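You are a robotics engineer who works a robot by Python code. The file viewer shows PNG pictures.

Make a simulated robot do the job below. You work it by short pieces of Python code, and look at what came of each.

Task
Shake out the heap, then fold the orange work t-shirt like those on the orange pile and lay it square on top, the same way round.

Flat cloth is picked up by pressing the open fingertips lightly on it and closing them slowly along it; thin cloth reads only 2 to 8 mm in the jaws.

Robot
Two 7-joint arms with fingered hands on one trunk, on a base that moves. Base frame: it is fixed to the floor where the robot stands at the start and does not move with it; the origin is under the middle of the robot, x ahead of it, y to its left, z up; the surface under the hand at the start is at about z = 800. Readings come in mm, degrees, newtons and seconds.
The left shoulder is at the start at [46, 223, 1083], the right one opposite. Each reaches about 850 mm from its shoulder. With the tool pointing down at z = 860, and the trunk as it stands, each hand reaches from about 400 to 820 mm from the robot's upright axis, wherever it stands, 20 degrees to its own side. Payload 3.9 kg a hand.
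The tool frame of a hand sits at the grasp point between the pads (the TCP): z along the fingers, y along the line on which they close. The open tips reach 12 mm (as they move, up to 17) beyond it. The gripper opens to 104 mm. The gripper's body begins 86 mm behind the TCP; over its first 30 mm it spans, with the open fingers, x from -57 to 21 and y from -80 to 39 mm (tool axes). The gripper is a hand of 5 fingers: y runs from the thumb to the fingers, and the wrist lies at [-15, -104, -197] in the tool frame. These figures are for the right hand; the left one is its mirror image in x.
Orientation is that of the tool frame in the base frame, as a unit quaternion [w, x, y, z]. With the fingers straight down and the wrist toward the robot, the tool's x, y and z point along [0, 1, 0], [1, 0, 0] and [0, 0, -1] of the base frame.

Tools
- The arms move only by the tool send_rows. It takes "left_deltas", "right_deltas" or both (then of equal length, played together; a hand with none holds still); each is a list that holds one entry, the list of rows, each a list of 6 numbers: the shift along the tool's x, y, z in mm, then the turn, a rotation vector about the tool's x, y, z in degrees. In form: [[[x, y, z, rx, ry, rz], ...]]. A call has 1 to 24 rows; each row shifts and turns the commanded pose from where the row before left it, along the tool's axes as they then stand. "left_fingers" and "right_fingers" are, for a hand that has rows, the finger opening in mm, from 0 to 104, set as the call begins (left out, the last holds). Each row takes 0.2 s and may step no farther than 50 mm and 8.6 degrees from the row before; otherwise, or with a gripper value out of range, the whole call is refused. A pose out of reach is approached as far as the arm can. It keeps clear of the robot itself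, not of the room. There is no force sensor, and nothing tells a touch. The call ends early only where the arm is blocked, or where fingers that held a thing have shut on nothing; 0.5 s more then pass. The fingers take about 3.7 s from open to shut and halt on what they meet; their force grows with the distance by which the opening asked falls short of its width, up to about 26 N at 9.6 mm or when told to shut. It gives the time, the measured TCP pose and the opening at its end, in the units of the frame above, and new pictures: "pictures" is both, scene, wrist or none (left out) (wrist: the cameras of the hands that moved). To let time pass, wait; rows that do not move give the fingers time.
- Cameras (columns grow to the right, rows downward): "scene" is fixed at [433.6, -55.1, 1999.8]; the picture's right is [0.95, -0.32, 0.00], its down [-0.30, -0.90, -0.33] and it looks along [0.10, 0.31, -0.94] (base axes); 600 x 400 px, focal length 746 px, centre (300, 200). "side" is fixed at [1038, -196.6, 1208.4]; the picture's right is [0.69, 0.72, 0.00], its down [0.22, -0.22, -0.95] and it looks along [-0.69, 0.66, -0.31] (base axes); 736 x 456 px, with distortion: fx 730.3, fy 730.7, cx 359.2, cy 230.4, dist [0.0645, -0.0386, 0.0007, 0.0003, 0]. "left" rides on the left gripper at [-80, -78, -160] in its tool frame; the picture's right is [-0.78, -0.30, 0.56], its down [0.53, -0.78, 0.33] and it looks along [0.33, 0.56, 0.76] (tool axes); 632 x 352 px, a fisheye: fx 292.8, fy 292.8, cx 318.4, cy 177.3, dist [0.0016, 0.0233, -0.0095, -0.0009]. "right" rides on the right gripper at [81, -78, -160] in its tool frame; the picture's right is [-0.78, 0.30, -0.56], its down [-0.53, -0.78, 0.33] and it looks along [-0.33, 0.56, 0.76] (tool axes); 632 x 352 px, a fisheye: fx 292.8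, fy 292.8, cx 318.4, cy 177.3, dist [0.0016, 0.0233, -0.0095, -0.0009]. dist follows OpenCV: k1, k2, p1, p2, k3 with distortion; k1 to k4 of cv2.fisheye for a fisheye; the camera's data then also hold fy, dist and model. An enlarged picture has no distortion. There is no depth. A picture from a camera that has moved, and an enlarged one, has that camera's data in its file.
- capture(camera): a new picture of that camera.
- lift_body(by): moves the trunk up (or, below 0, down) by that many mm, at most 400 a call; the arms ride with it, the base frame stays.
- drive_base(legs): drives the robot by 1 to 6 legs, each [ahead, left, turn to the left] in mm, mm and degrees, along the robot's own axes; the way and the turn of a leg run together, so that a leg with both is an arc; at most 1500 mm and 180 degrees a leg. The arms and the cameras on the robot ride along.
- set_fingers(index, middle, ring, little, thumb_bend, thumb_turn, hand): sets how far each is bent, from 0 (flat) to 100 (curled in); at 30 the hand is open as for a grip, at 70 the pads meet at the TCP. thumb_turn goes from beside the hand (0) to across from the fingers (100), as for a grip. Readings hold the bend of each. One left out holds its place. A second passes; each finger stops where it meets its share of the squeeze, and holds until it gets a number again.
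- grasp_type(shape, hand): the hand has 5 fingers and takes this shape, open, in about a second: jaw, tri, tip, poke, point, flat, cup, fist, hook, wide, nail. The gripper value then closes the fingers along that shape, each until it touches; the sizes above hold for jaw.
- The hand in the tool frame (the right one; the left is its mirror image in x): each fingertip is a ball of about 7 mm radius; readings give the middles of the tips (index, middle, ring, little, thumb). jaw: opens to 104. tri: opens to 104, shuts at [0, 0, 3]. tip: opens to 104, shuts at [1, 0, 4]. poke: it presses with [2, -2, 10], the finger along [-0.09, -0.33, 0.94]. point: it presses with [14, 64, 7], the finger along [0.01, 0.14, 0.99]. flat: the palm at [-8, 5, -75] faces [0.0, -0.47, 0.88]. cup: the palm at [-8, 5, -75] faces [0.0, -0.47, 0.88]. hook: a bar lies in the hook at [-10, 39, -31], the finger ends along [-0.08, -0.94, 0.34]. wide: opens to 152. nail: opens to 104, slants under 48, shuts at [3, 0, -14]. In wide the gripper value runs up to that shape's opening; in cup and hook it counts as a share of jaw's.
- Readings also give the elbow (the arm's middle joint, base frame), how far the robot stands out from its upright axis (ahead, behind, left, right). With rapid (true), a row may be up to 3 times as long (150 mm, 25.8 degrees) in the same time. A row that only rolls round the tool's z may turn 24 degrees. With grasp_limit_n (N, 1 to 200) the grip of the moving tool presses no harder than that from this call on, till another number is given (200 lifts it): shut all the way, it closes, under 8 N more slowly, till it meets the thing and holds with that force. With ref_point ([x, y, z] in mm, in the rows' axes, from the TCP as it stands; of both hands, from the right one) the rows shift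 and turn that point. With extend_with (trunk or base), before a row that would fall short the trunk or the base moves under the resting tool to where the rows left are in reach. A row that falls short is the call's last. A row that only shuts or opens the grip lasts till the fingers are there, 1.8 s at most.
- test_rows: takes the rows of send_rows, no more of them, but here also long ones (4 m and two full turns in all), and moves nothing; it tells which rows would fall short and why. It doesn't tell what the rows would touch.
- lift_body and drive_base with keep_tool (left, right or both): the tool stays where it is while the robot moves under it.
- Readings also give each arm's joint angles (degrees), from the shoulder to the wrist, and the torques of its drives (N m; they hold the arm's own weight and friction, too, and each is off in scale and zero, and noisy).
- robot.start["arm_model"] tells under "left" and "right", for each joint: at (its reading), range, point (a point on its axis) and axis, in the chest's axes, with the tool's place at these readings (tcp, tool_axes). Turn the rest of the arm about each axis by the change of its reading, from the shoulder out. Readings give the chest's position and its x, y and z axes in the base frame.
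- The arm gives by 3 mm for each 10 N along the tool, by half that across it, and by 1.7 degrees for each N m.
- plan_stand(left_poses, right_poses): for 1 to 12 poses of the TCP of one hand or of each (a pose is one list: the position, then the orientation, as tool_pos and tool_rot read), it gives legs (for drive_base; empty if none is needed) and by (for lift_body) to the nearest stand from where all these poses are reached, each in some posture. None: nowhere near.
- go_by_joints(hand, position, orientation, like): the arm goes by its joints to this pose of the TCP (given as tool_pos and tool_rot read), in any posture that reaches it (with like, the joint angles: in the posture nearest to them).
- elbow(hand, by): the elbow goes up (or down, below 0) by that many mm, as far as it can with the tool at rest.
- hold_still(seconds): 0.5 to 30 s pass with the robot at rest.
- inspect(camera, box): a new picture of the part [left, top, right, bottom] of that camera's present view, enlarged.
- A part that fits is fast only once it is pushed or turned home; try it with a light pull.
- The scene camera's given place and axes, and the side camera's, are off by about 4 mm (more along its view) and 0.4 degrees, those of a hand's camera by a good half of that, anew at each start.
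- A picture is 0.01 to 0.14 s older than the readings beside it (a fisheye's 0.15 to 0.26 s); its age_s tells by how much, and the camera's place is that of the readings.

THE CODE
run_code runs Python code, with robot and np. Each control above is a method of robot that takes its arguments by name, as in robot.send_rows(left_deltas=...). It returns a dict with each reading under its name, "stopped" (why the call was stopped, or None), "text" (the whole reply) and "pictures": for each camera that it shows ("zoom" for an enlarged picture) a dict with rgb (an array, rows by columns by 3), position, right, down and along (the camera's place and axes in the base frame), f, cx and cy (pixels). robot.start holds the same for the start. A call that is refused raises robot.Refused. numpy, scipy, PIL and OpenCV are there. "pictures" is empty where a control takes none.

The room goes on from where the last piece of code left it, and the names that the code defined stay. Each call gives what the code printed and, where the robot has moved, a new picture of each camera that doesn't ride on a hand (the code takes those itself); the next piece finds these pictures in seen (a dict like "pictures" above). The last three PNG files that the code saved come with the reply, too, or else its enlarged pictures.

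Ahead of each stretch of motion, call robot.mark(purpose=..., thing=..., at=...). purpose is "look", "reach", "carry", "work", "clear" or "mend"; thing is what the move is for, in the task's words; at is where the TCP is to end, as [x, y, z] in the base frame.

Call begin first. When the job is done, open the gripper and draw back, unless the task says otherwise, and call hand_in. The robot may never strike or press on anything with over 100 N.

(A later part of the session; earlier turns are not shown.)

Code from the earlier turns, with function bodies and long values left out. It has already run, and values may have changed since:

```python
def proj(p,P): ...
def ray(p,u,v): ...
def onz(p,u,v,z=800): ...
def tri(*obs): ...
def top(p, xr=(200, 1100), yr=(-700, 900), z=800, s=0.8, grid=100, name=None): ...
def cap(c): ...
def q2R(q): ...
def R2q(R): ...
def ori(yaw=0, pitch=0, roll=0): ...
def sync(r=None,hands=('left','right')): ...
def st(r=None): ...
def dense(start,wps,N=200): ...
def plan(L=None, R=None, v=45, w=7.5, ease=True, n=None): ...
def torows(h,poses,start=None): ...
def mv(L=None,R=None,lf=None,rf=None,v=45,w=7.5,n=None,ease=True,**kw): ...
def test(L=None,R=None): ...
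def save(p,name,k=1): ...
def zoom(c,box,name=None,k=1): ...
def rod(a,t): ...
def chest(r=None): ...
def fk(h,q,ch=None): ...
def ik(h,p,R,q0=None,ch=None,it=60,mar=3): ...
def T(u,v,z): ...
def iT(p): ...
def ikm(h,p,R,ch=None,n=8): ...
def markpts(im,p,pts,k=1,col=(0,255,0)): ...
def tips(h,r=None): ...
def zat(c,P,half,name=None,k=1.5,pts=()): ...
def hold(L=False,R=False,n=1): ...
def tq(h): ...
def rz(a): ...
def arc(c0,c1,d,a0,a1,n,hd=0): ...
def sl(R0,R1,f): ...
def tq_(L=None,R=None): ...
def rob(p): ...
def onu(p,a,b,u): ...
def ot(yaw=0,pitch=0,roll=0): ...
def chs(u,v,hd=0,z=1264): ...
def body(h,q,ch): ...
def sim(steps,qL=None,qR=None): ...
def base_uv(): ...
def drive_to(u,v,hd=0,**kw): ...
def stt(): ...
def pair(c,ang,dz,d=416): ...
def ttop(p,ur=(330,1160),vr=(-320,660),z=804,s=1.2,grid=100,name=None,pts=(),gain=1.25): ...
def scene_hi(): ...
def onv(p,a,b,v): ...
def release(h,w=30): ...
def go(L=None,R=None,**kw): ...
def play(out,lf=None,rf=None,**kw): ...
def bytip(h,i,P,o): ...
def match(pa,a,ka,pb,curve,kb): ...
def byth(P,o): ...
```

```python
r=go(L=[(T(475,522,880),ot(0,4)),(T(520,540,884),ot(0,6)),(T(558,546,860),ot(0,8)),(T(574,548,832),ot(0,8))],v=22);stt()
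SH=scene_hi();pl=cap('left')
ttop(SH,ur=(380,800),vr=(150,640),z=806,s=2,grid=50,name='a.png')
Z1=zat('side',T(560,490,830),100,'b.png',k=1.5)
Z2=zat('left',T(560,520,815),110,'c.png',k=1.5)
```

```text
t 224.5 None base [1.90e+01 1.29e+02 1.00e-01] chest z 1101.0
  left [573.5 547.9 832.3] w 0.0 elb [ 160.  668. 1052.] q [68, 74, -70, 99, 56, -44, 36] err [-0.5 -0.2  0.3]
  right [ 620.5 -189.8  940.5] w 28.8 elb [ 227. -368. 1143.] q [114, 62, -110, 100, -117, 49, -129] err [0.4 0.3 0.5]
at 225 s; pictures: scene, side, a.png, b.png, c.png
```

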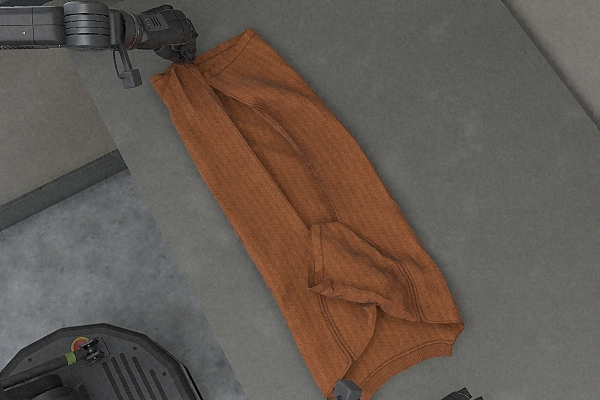

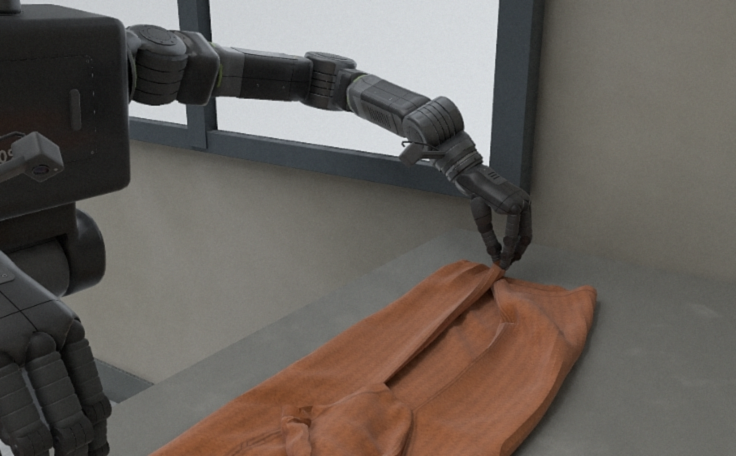

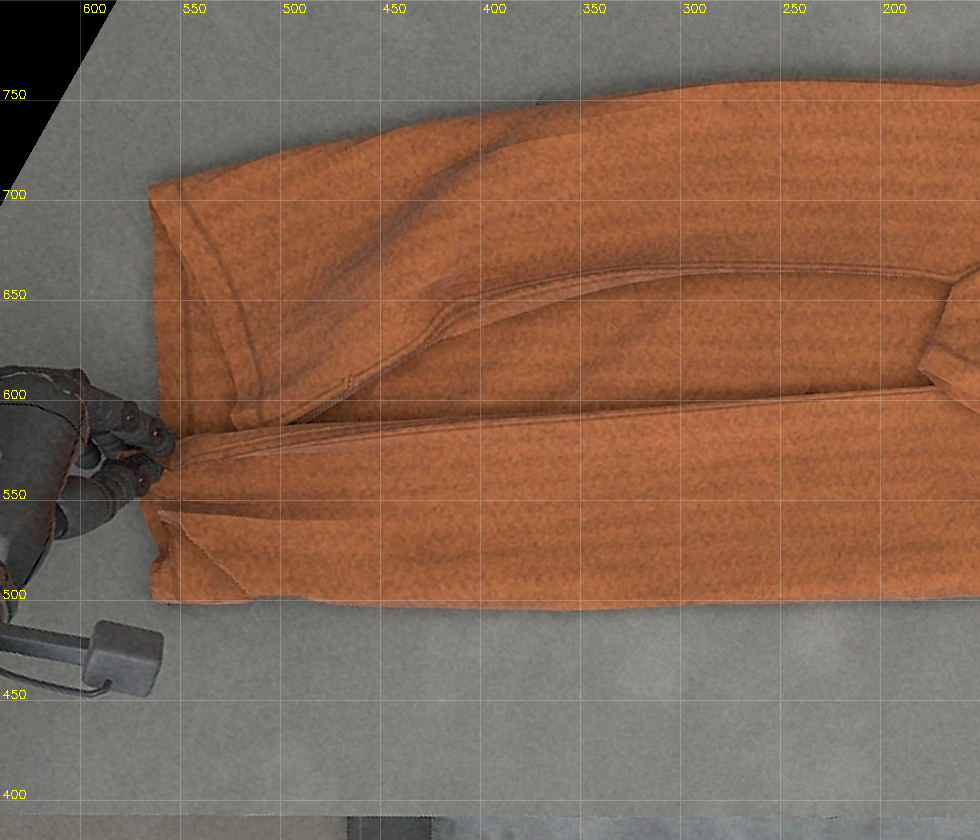

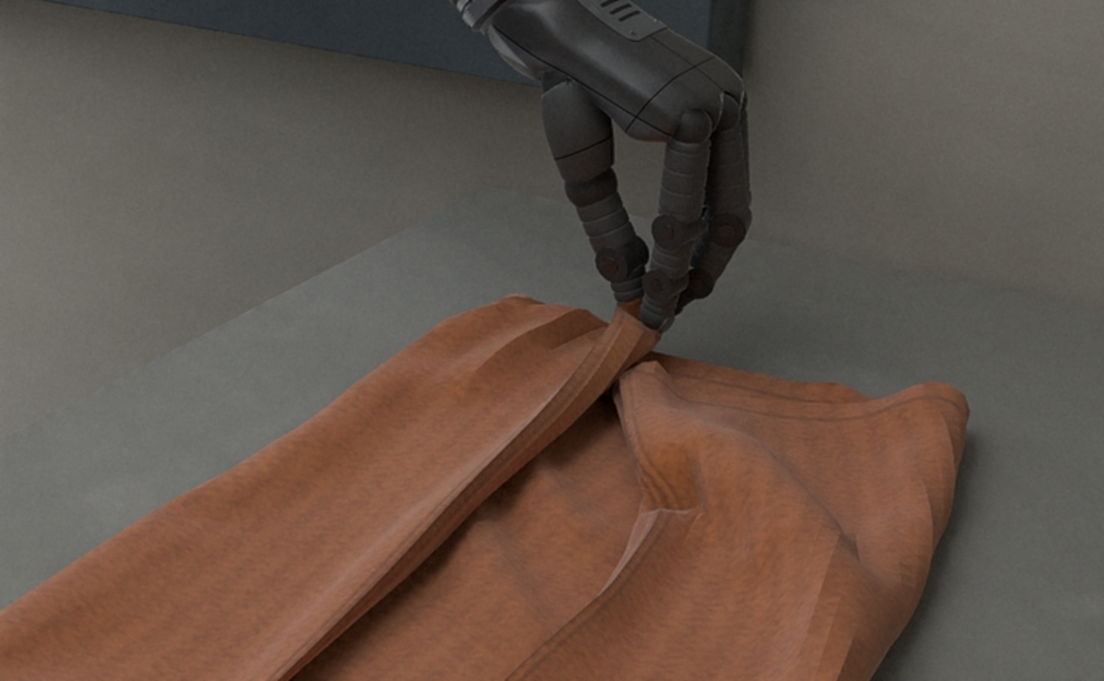

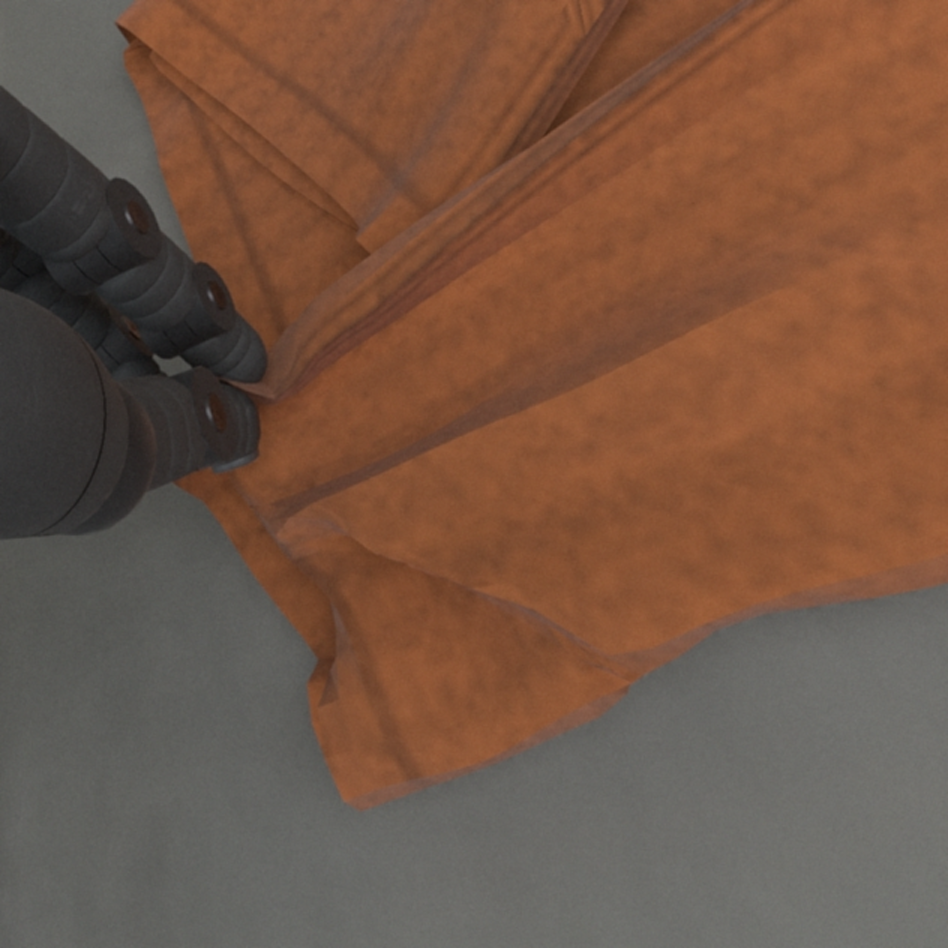

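```python
robot.mark(purpose='clear',thing='near hem corner of the orange t-shirt',at=T(585,548,880).tolist())
r=go(L=[(T(578,549,828),ot(0,8))],v=20)
r=release('left',34)
r=go(L=[(T(586,549,880),ot(0,8))],v=22);stt()
SH=scene_hi();pl=cap('left')
ttop(SH,ur=(380,800),vr=(150,640),z=808,s=2,grid=50,name='a.png')
Z1=zat('side',T(600,490,830),100,'b.png',k=1.5)
Z2=zat('left',T(600,520,815),110,'c.png',k=1.5)
```

```text
t 228.0 None base [1.90e+01 1.29e+02 1.00e-01] chest z 1101.3
  left [584.2 548.8 880.9] w 35.6 elb [ 168.  666. 1063.] q [75, 74, -70, 98, 62, -50, 32] err [-1.8 -0.5  0.9]
  right [ 620.4 -190.   940.5] w 28.8 elb [ 227. -368. 1143.] q [114, 62, -110, 100, -117, 49, -129] err [0.4 0.1 0.5]
at 228 s; pictures: scene, side, a.png, b.png, c.png
```

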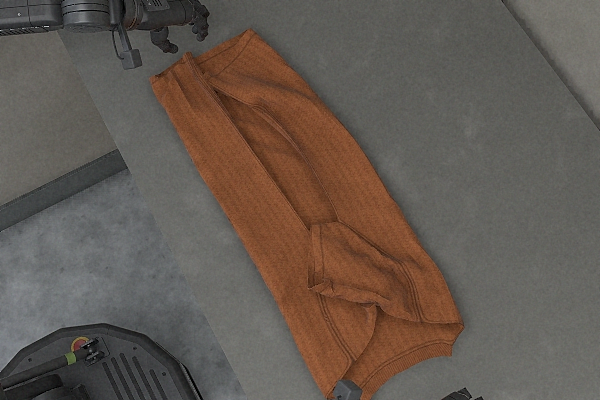

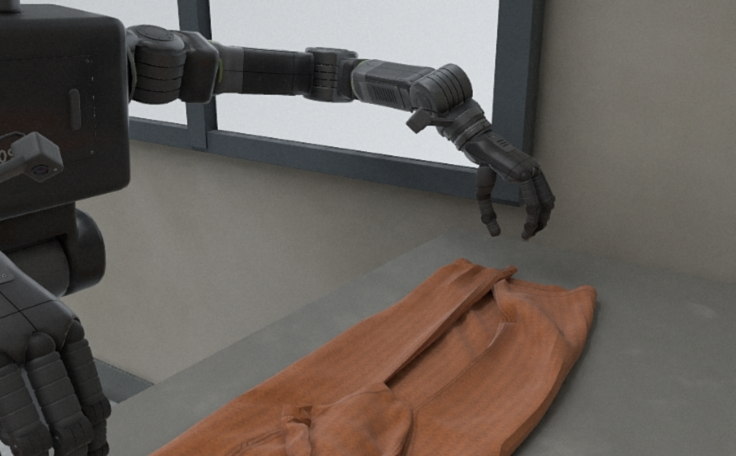

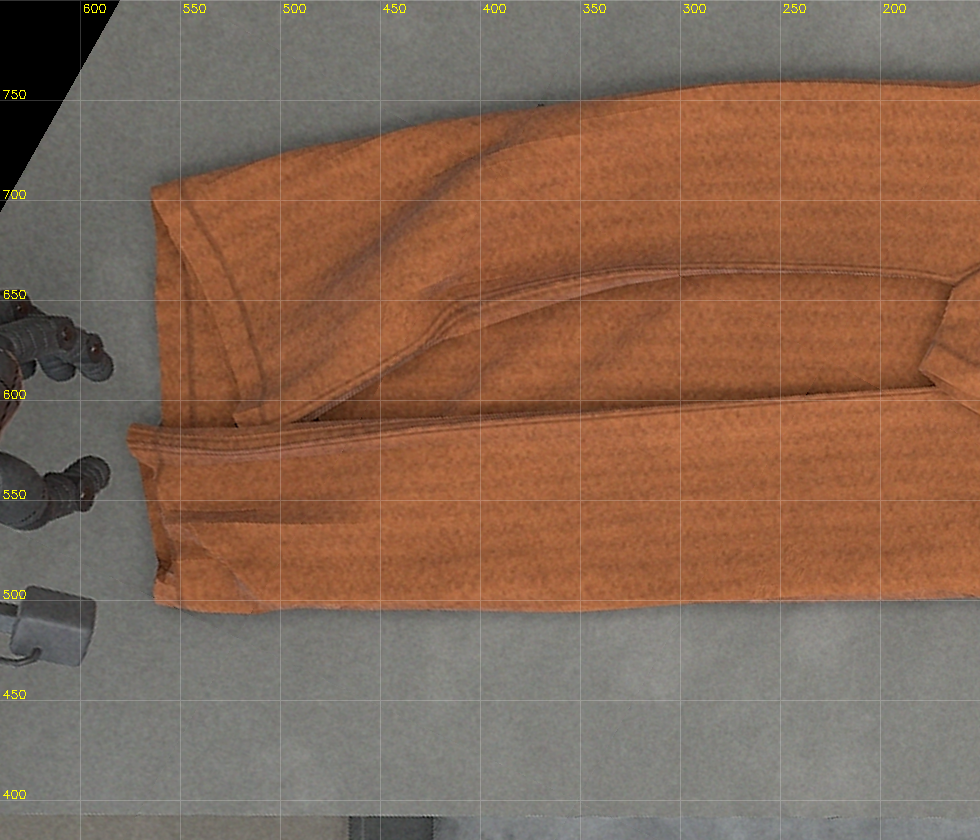

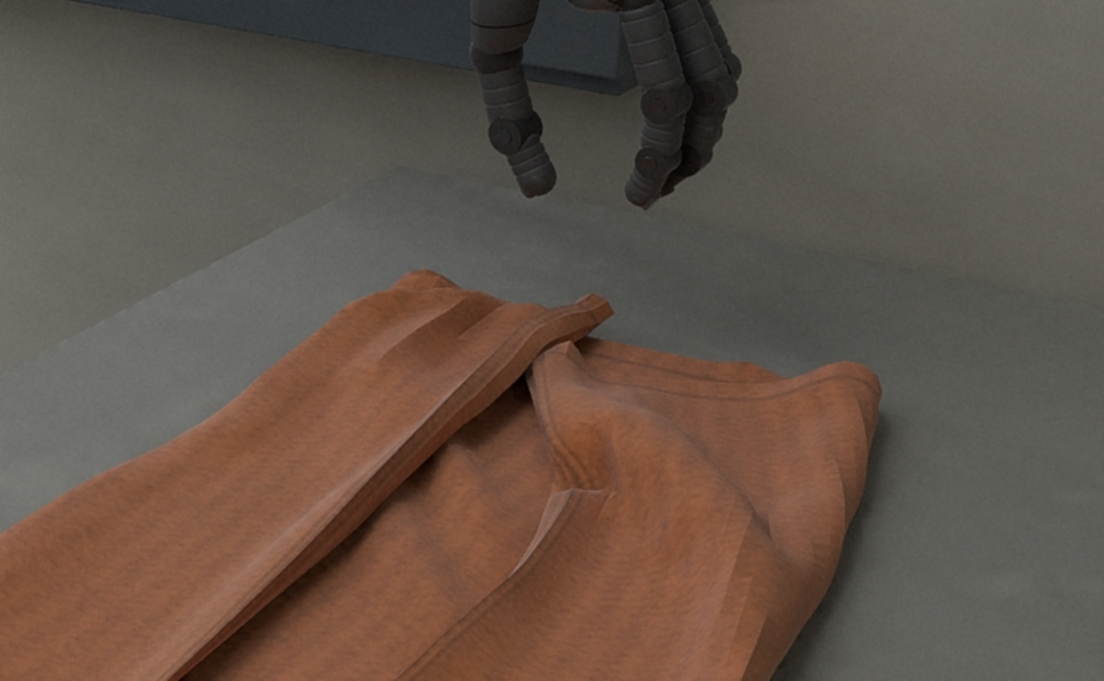

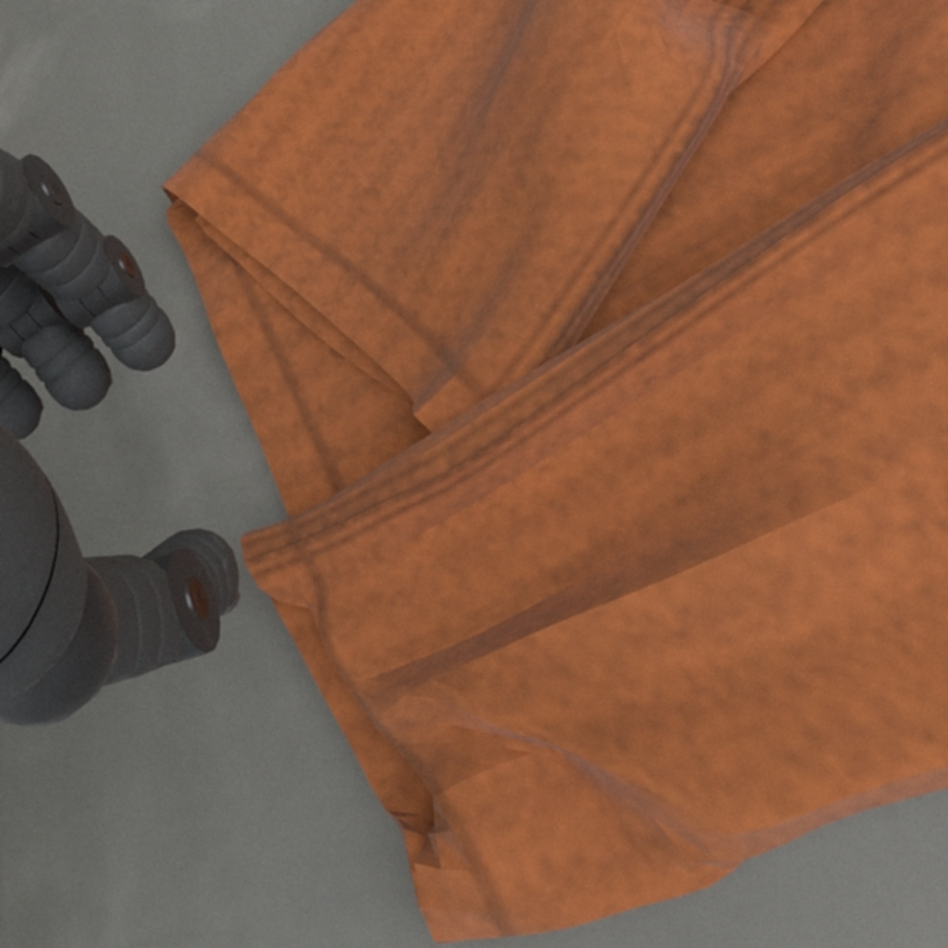

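```python
print('Btip',iT(tri((Z2,415/1.5,412/1.5),(Z1,571/1.5,342/1.5))[0]))
print(tq_(L=[(T(622,508,850),ot(0,6)),(T(622,506,817),ot(0,6)),(T(640,515,860),ot(0,8)),(T(700,540,875),ot(0,14)),(T(762,550,858),ot(0,18)),(T(735,548,826),ot(0,16))]))
robot.mark(purpose='mend',thing='far hem corner of the orange t-shirt (dragged too far in)',at=T(623,506,817).tolist())
r=go(L=[(T(622,508,850),ot(0,5)),(T(623,506,817),ot(0,5))],v=[24,16],lf=26)
print([iT(x) for x in tips('left')])
r=play(hold(L=True,n=1),lf=0);stt()
r=go(L=[(T(636,513,848),ot(0,6))],v=14);stt()
Z1=zat('side',T(640,490,830),100,'b.png',k=1.5)
Z2=zat('left',T(640,520,825),100,'c.png',k=1.5)
```

```text
Btip [596.4 514.  821.7]
every row is in reach
[array([642.4, 500.1, 816.4]), array([642.2, 517.7, 816.5]), array([643.1, 534.7, 820.2]), array([644.5, 548.7, 833.5]), array([601.5, 505.8, 814. ])]
t 232.0 None base [1.90e+01 1.29e+02 1.00e-01] chest z 1101.3
  left [621.9 506.5 818.3] w 0.0 elb [ 220.  638. 1031.] q [71, 62, -71, 90, 55, -50, 36] err [-1.2  0.3  1.3]
  right [ 620.4 -190.1  940.5] w 28.8 elb [ 227. -368. 1143.] q [114, 62, -110, 100, -117, 49, -129] err [0.4 0.  0.5]
t 233.2 None base [1.90e+01 1.29e+02 1.00e-01] chest z 1101.3
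  left [635.3 513.3 849.6] w 0.0 elb [ 226.  636. 1039.] q [74, 61, -70, 88, 58, -52, 32] err [-0.7  0.2  1.6]
  right [ 620.5 -190.1  940.4] w 28.8 elb [ 227. -369. 1143.] q [114, 62, -110, 100, -117, 49, -129] err [0.5 0.  0.4]
at 233 s; pictures: scene, side, b.png, c.png
```

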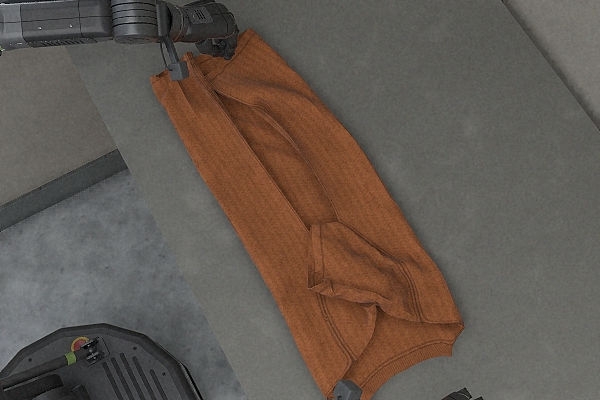

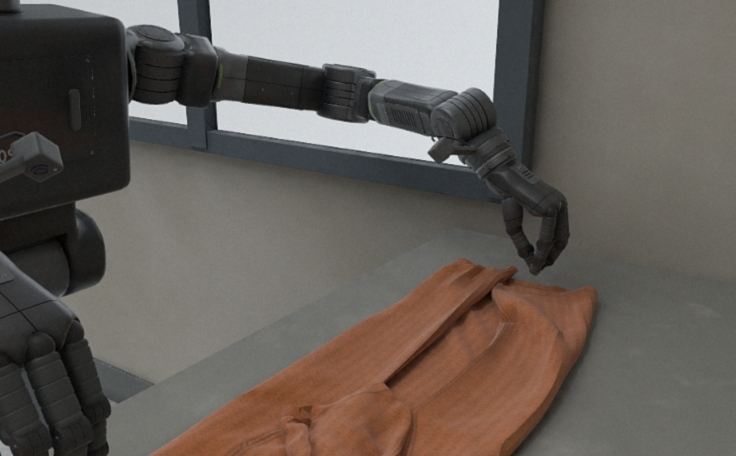

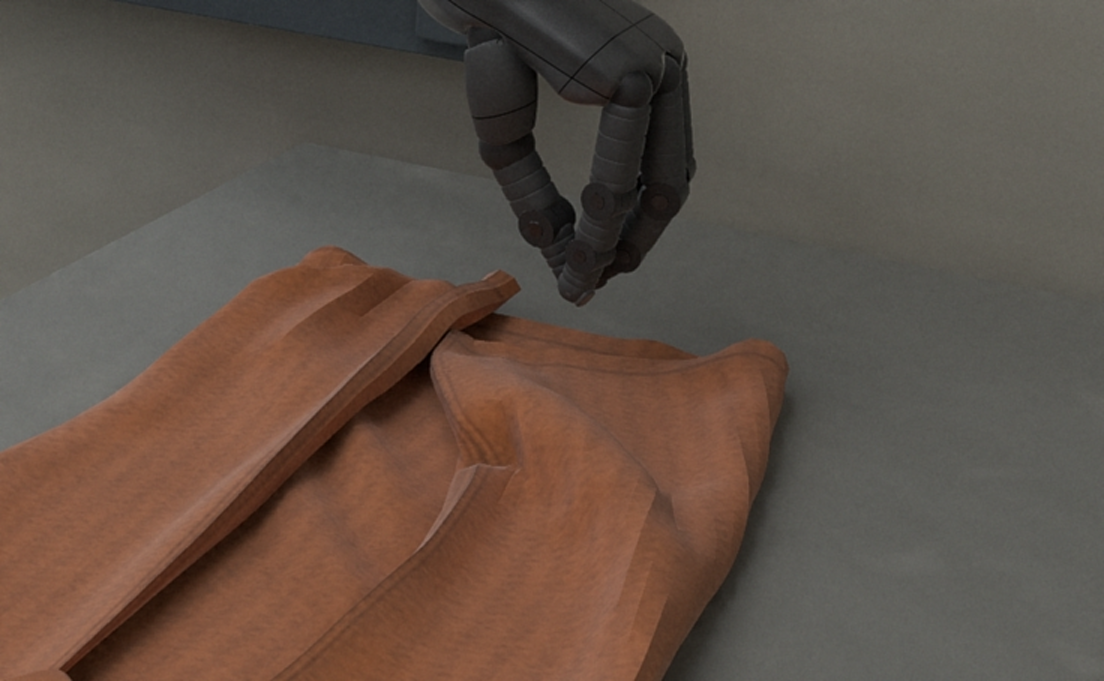

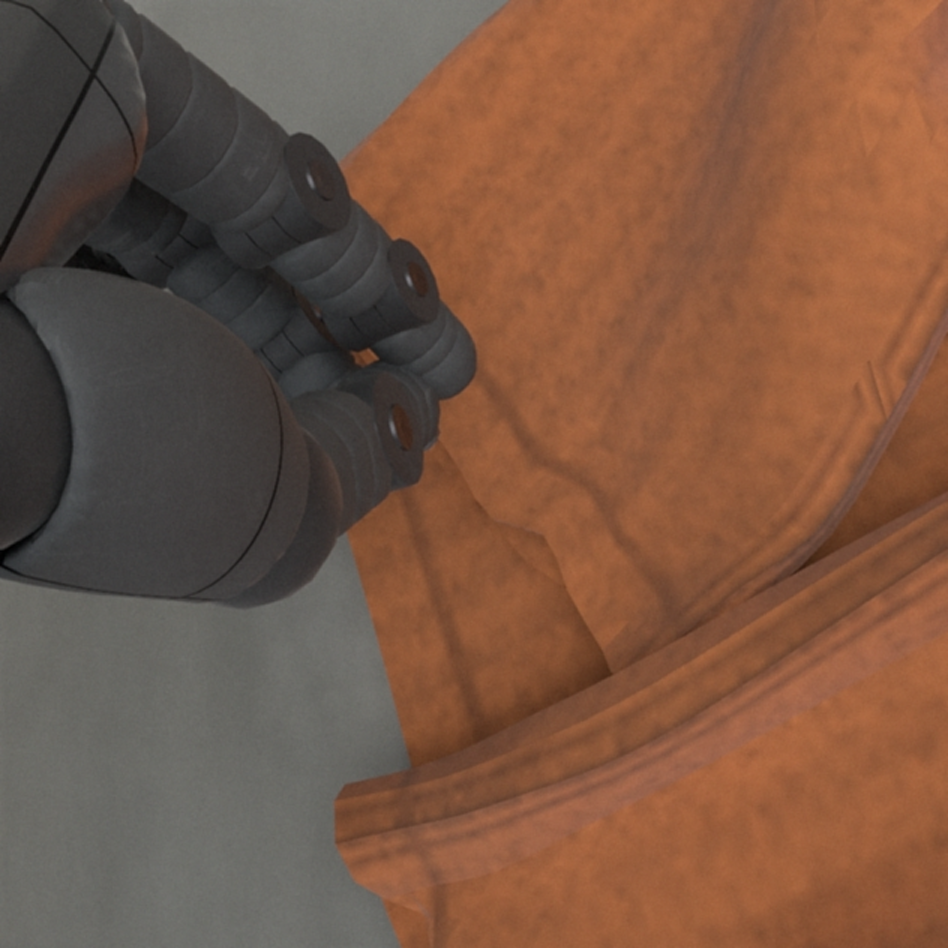

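```python
for px in [(612,668),(545,535),(495,520),(440,445),(680,610),(820,535),(890,420)]:
    print(px,iT(onz(Z2,px[0]/1.5,px[1]/1.5,812)))
pl=cap('left')
ttop([pl,Z2],ur=(520,780),vr=(380,600),z=811,s=3.5,grid=20,name='a.png')
```

```text
(612, 668) [595.1 512.8 812. ]
(545, 535) [620.  516.2 812. ]
(495, 520) [626.9 524.7 812. ]
(440, 445) [645.8 531.  812. ]
(680, 610) [598.6 498.2 812. ]
(820, 535) [599.6 472.6 812. ]
(890, 420) [610.4 454.8 812. ]
at 233 s; pictures: a.png
```

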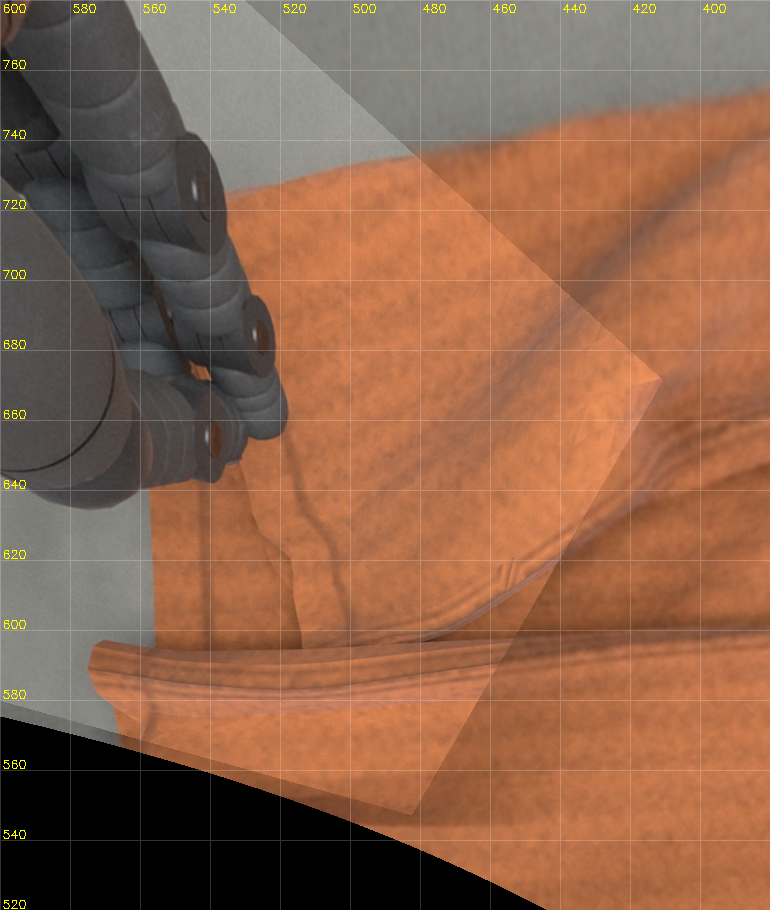

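```python
robot.mark(purpose='mend',thing='far hem corner of the orange t-shirt',at=T(630,502,813).tolist())
r=go(L=[(T(630,502,836),ot(0,2)),(T(630,502,813),ot(0,2))],v=[5,12],lf=32)
print([iT(x) for x in tips('left')]);stt()
r=play(hold(L=True,n=1),lf=0);stt()
r=go(L=[(T(640,509,842),ot(0,4))],v=13);stt()
Z1=zat('side',T(640,490,830),100,'b.png',k=1.5)
Z2=zat('left',T(640,520,825),100,'c.png',k=1.5)
```

```text
[array([651.3, 496.3, 813.4]), array([652.3, 512.3, 813. ]), array([651. , 530.1, 817.2]), array([653. , 544.3, 828.5]), array([605.1, 501.3, 812.3])]
t 235.0 None base [1.90e+01 1.29e+02 1.00e-01] chest z 1100.9
  left [628.7 501.9 816.3] w 31.7 elb [ 235.  629. 1032.] q [74, 59, -73, 86, 59, -52, 33] err [-1.2 -0.4  3.3]
  right [ 620.1 -190.4  940.9] w 28.8 elb [ 227. -369. 1143.] q [114, 62, -110, 100, -117, 49, -129] err [ 0.1 -0.4  0.9]
t 237.1 None base [1.90e+01 1.29e+02 1.00e-01] chest z 1100.8
  left [629.  502.1 816.1] w 0.0 elb [ 235.  629. 1031.] q [74, 59, -73, 86, 59, -52, 33] err [-1.  -0.1  3.1]
  right [ 620.3 -190.4  940.5] w 28.8 elb [ 227. -368. 1143.] q [114, 62, -110, 100, -117, 49, -129] err [ 0.3 -0.3  0.5]
t 238.3 None base [1.90e+01 1.29e+02 1.00e-01] chest z 1100.8
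  left [639.2 509.1 843.1] w 0.0 elb [ 236.  630. 1038.] q [76, 59, -71, 85, 60, -53, 31] err [-0.8 -0.1  1.1]
  right [ 620.5 -190.2  940.6] w 28.8 elb [ 227. -369. 1143.] q [114, 62, -110, 100, -117, 49, -129] err [ 0.5 -0.1  0.6]
at 238 s; pictures: scene, side, b.png, c.png
```

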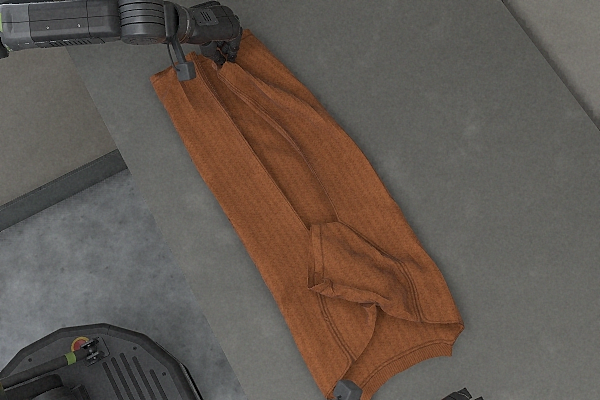

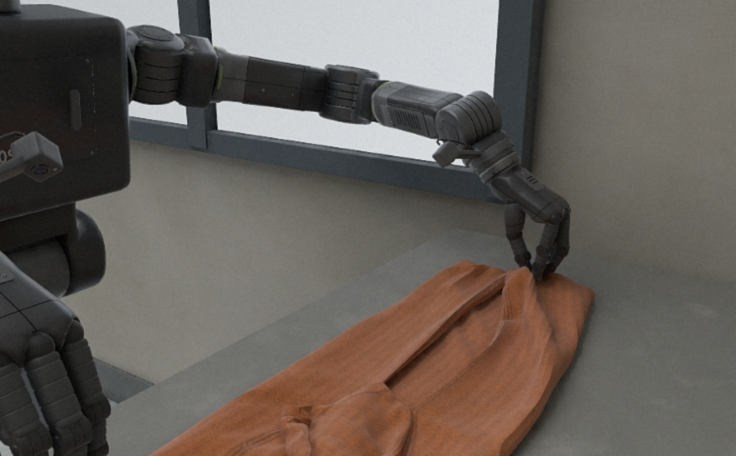

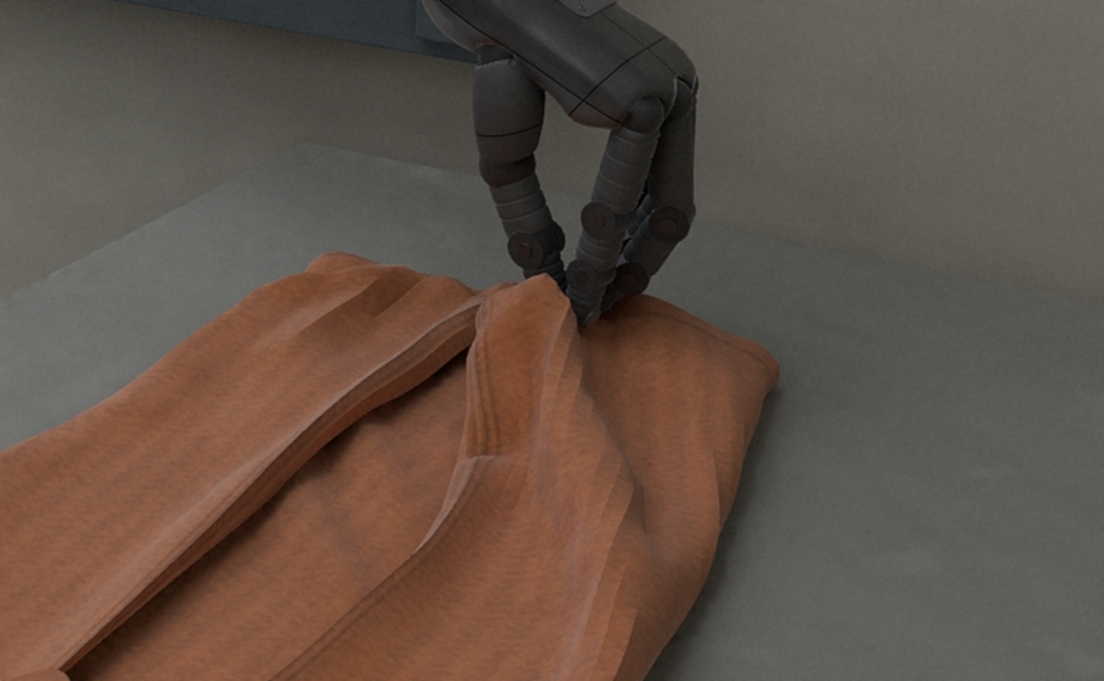

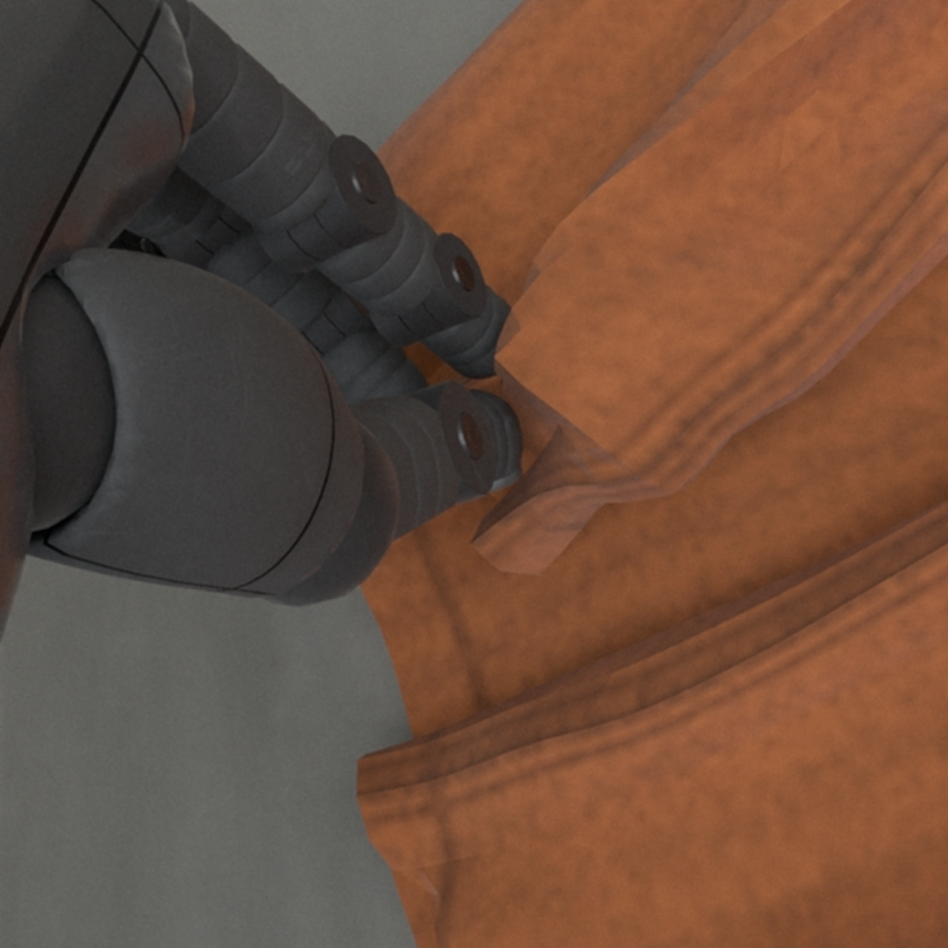

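```python
robot.mark(purpose='mend',thing='far hem corner of the orange t-shirt',at=T(748,548,828).tolist())
r=go(L=[(T(665,524,866),ot(0,8)),(T(715,542,874),ot(0,14)),(T(760,549,856),ot(0,18))],v=20);stt()
SH=scene_hi();pl=cap('left')
ttop(SH,ur=(440,860),vr=(150,640),z=808,s=2,grid=50,name='a.png')
Z1=zat('side',T(700,490,830),110,'b.png',k=1.5)
Z2=zat('left',T(720,520,825),130,'c.png',k=1.5)
```

```text
t 240.4 None base [1.90e+01 1.29e+02 1.00e-01] chest z 1101.1
  left [758.7 549.2 857.6] w 0.0 elb [ 295.  578. 1027.] q [78, 46, -69, 54, 66, -34, 11] err [-1.3 -0.   1.6]
  right [ 620.4 -190.2  940.5] w 28.8 elb [ 227. -369. 1143.] q [114, 62, -110, 100, -117, 49, -129] err [ 0.4 -0.1  0.5]
at 242 s; pictures: scene, side, a.png, b.png, c.png
```

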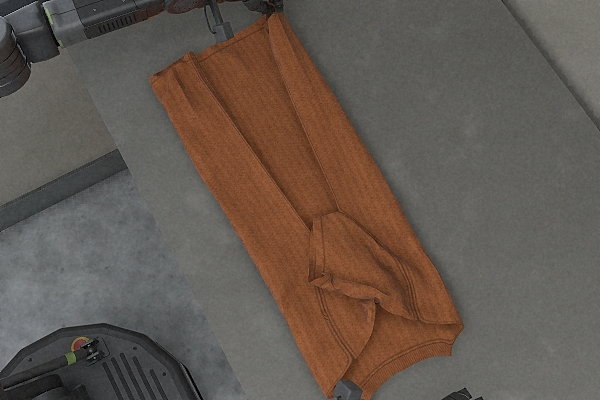

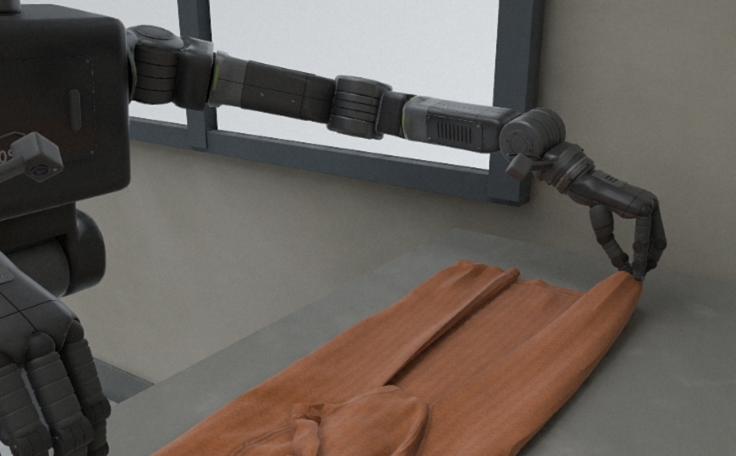

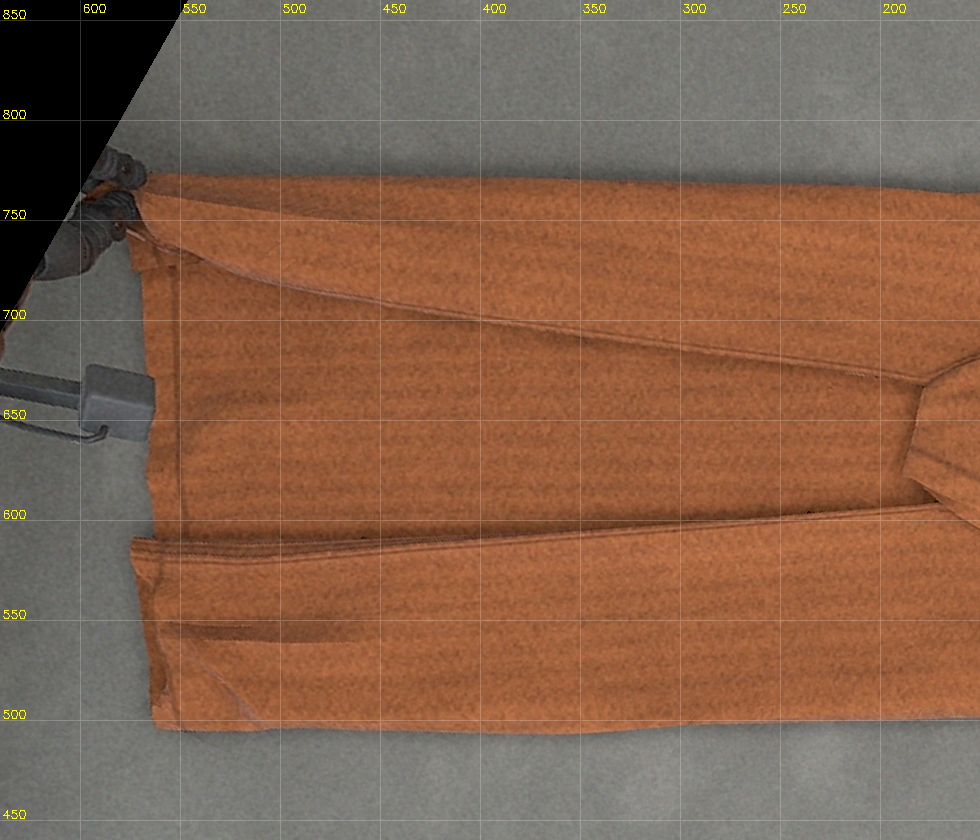

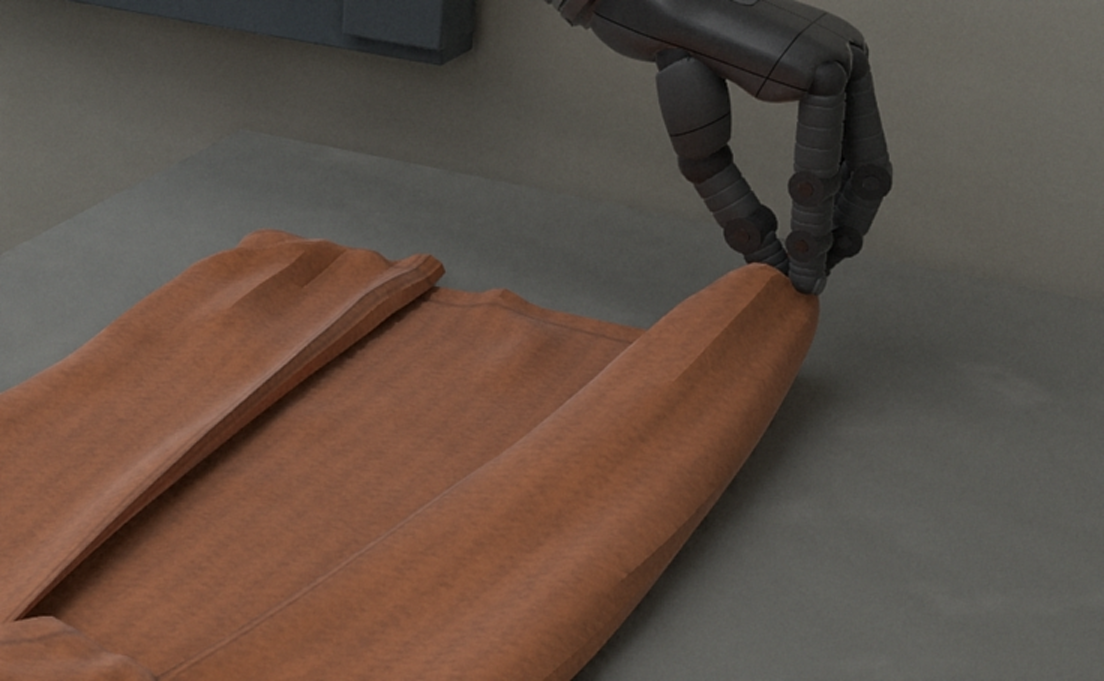

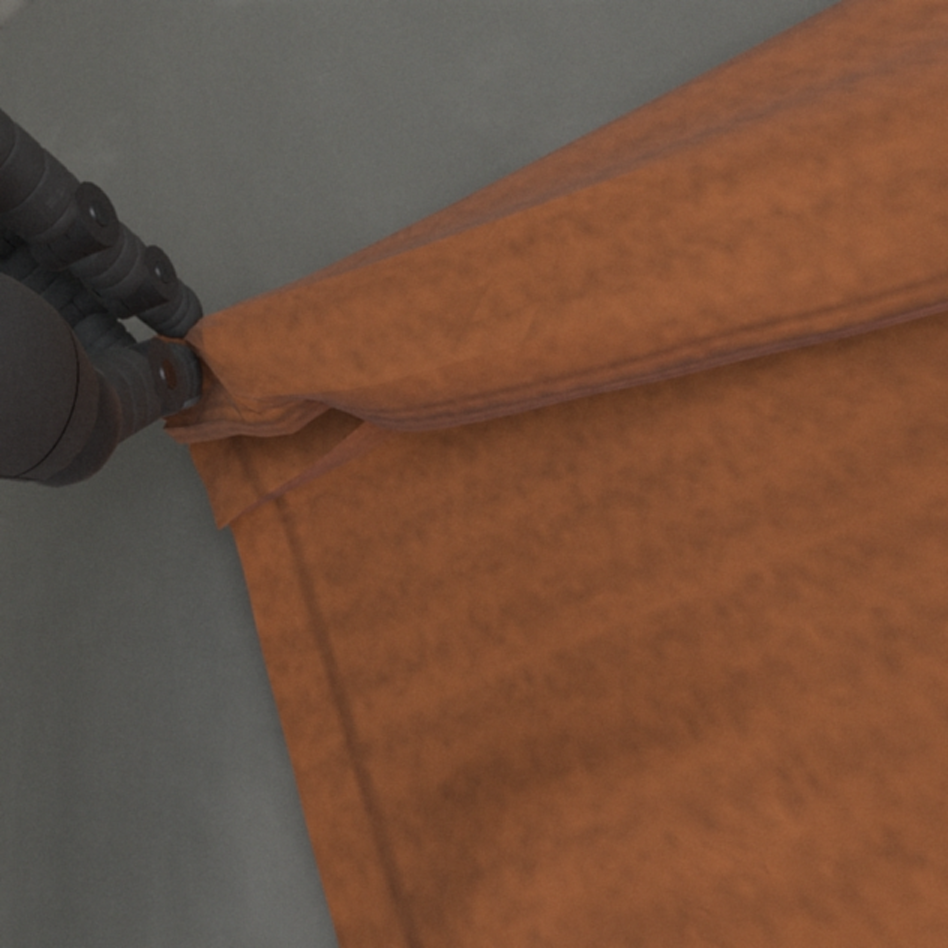

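```python
r=go(L=[(T(745,547,843),ot(0,16)),(T(730,545,830),ot(0,14))],v=12)
robot.mark(purpose='clear',thing='far hem corner of the orange t-shirt',at=T(730,545,885).tolist())
r=release('left',34)
r=go(L=[(T(728,545,885),ot(0,14))],v=22);stt()
SH=scene_hi();pl=cap('left')
ttop(SH,ur=(420,860),vr=(-180,640),z=808,s=1.45,grid=50,name='a.png')
Z1=zat('side',T(660,460,820),130,'b.png',k=1.5)
Z2=zat('left',T(690,520,815),140,'c.png',k=1.5)
```

```text
t 247.8 None base [1.90e+01 1.29e+02 1.00e-01] chest z 1101.1
  left [726.6 545.  886.7] w 34.9 elb [ 276.  600. 1040.] q [79, 51, -68, 65, 63, -44, 17] err [-1.3 -0.3  1.7]
  right [ 620.5 -190.2  940.4] w 28.8 elb [ 227. -369. 1143.] q [114, 62, -110, 100, -117, 49, -129] err [ 0.5 -0.1  0.4]
at 248 s; pictures: scene, side, a.png, b.png, c.png
```

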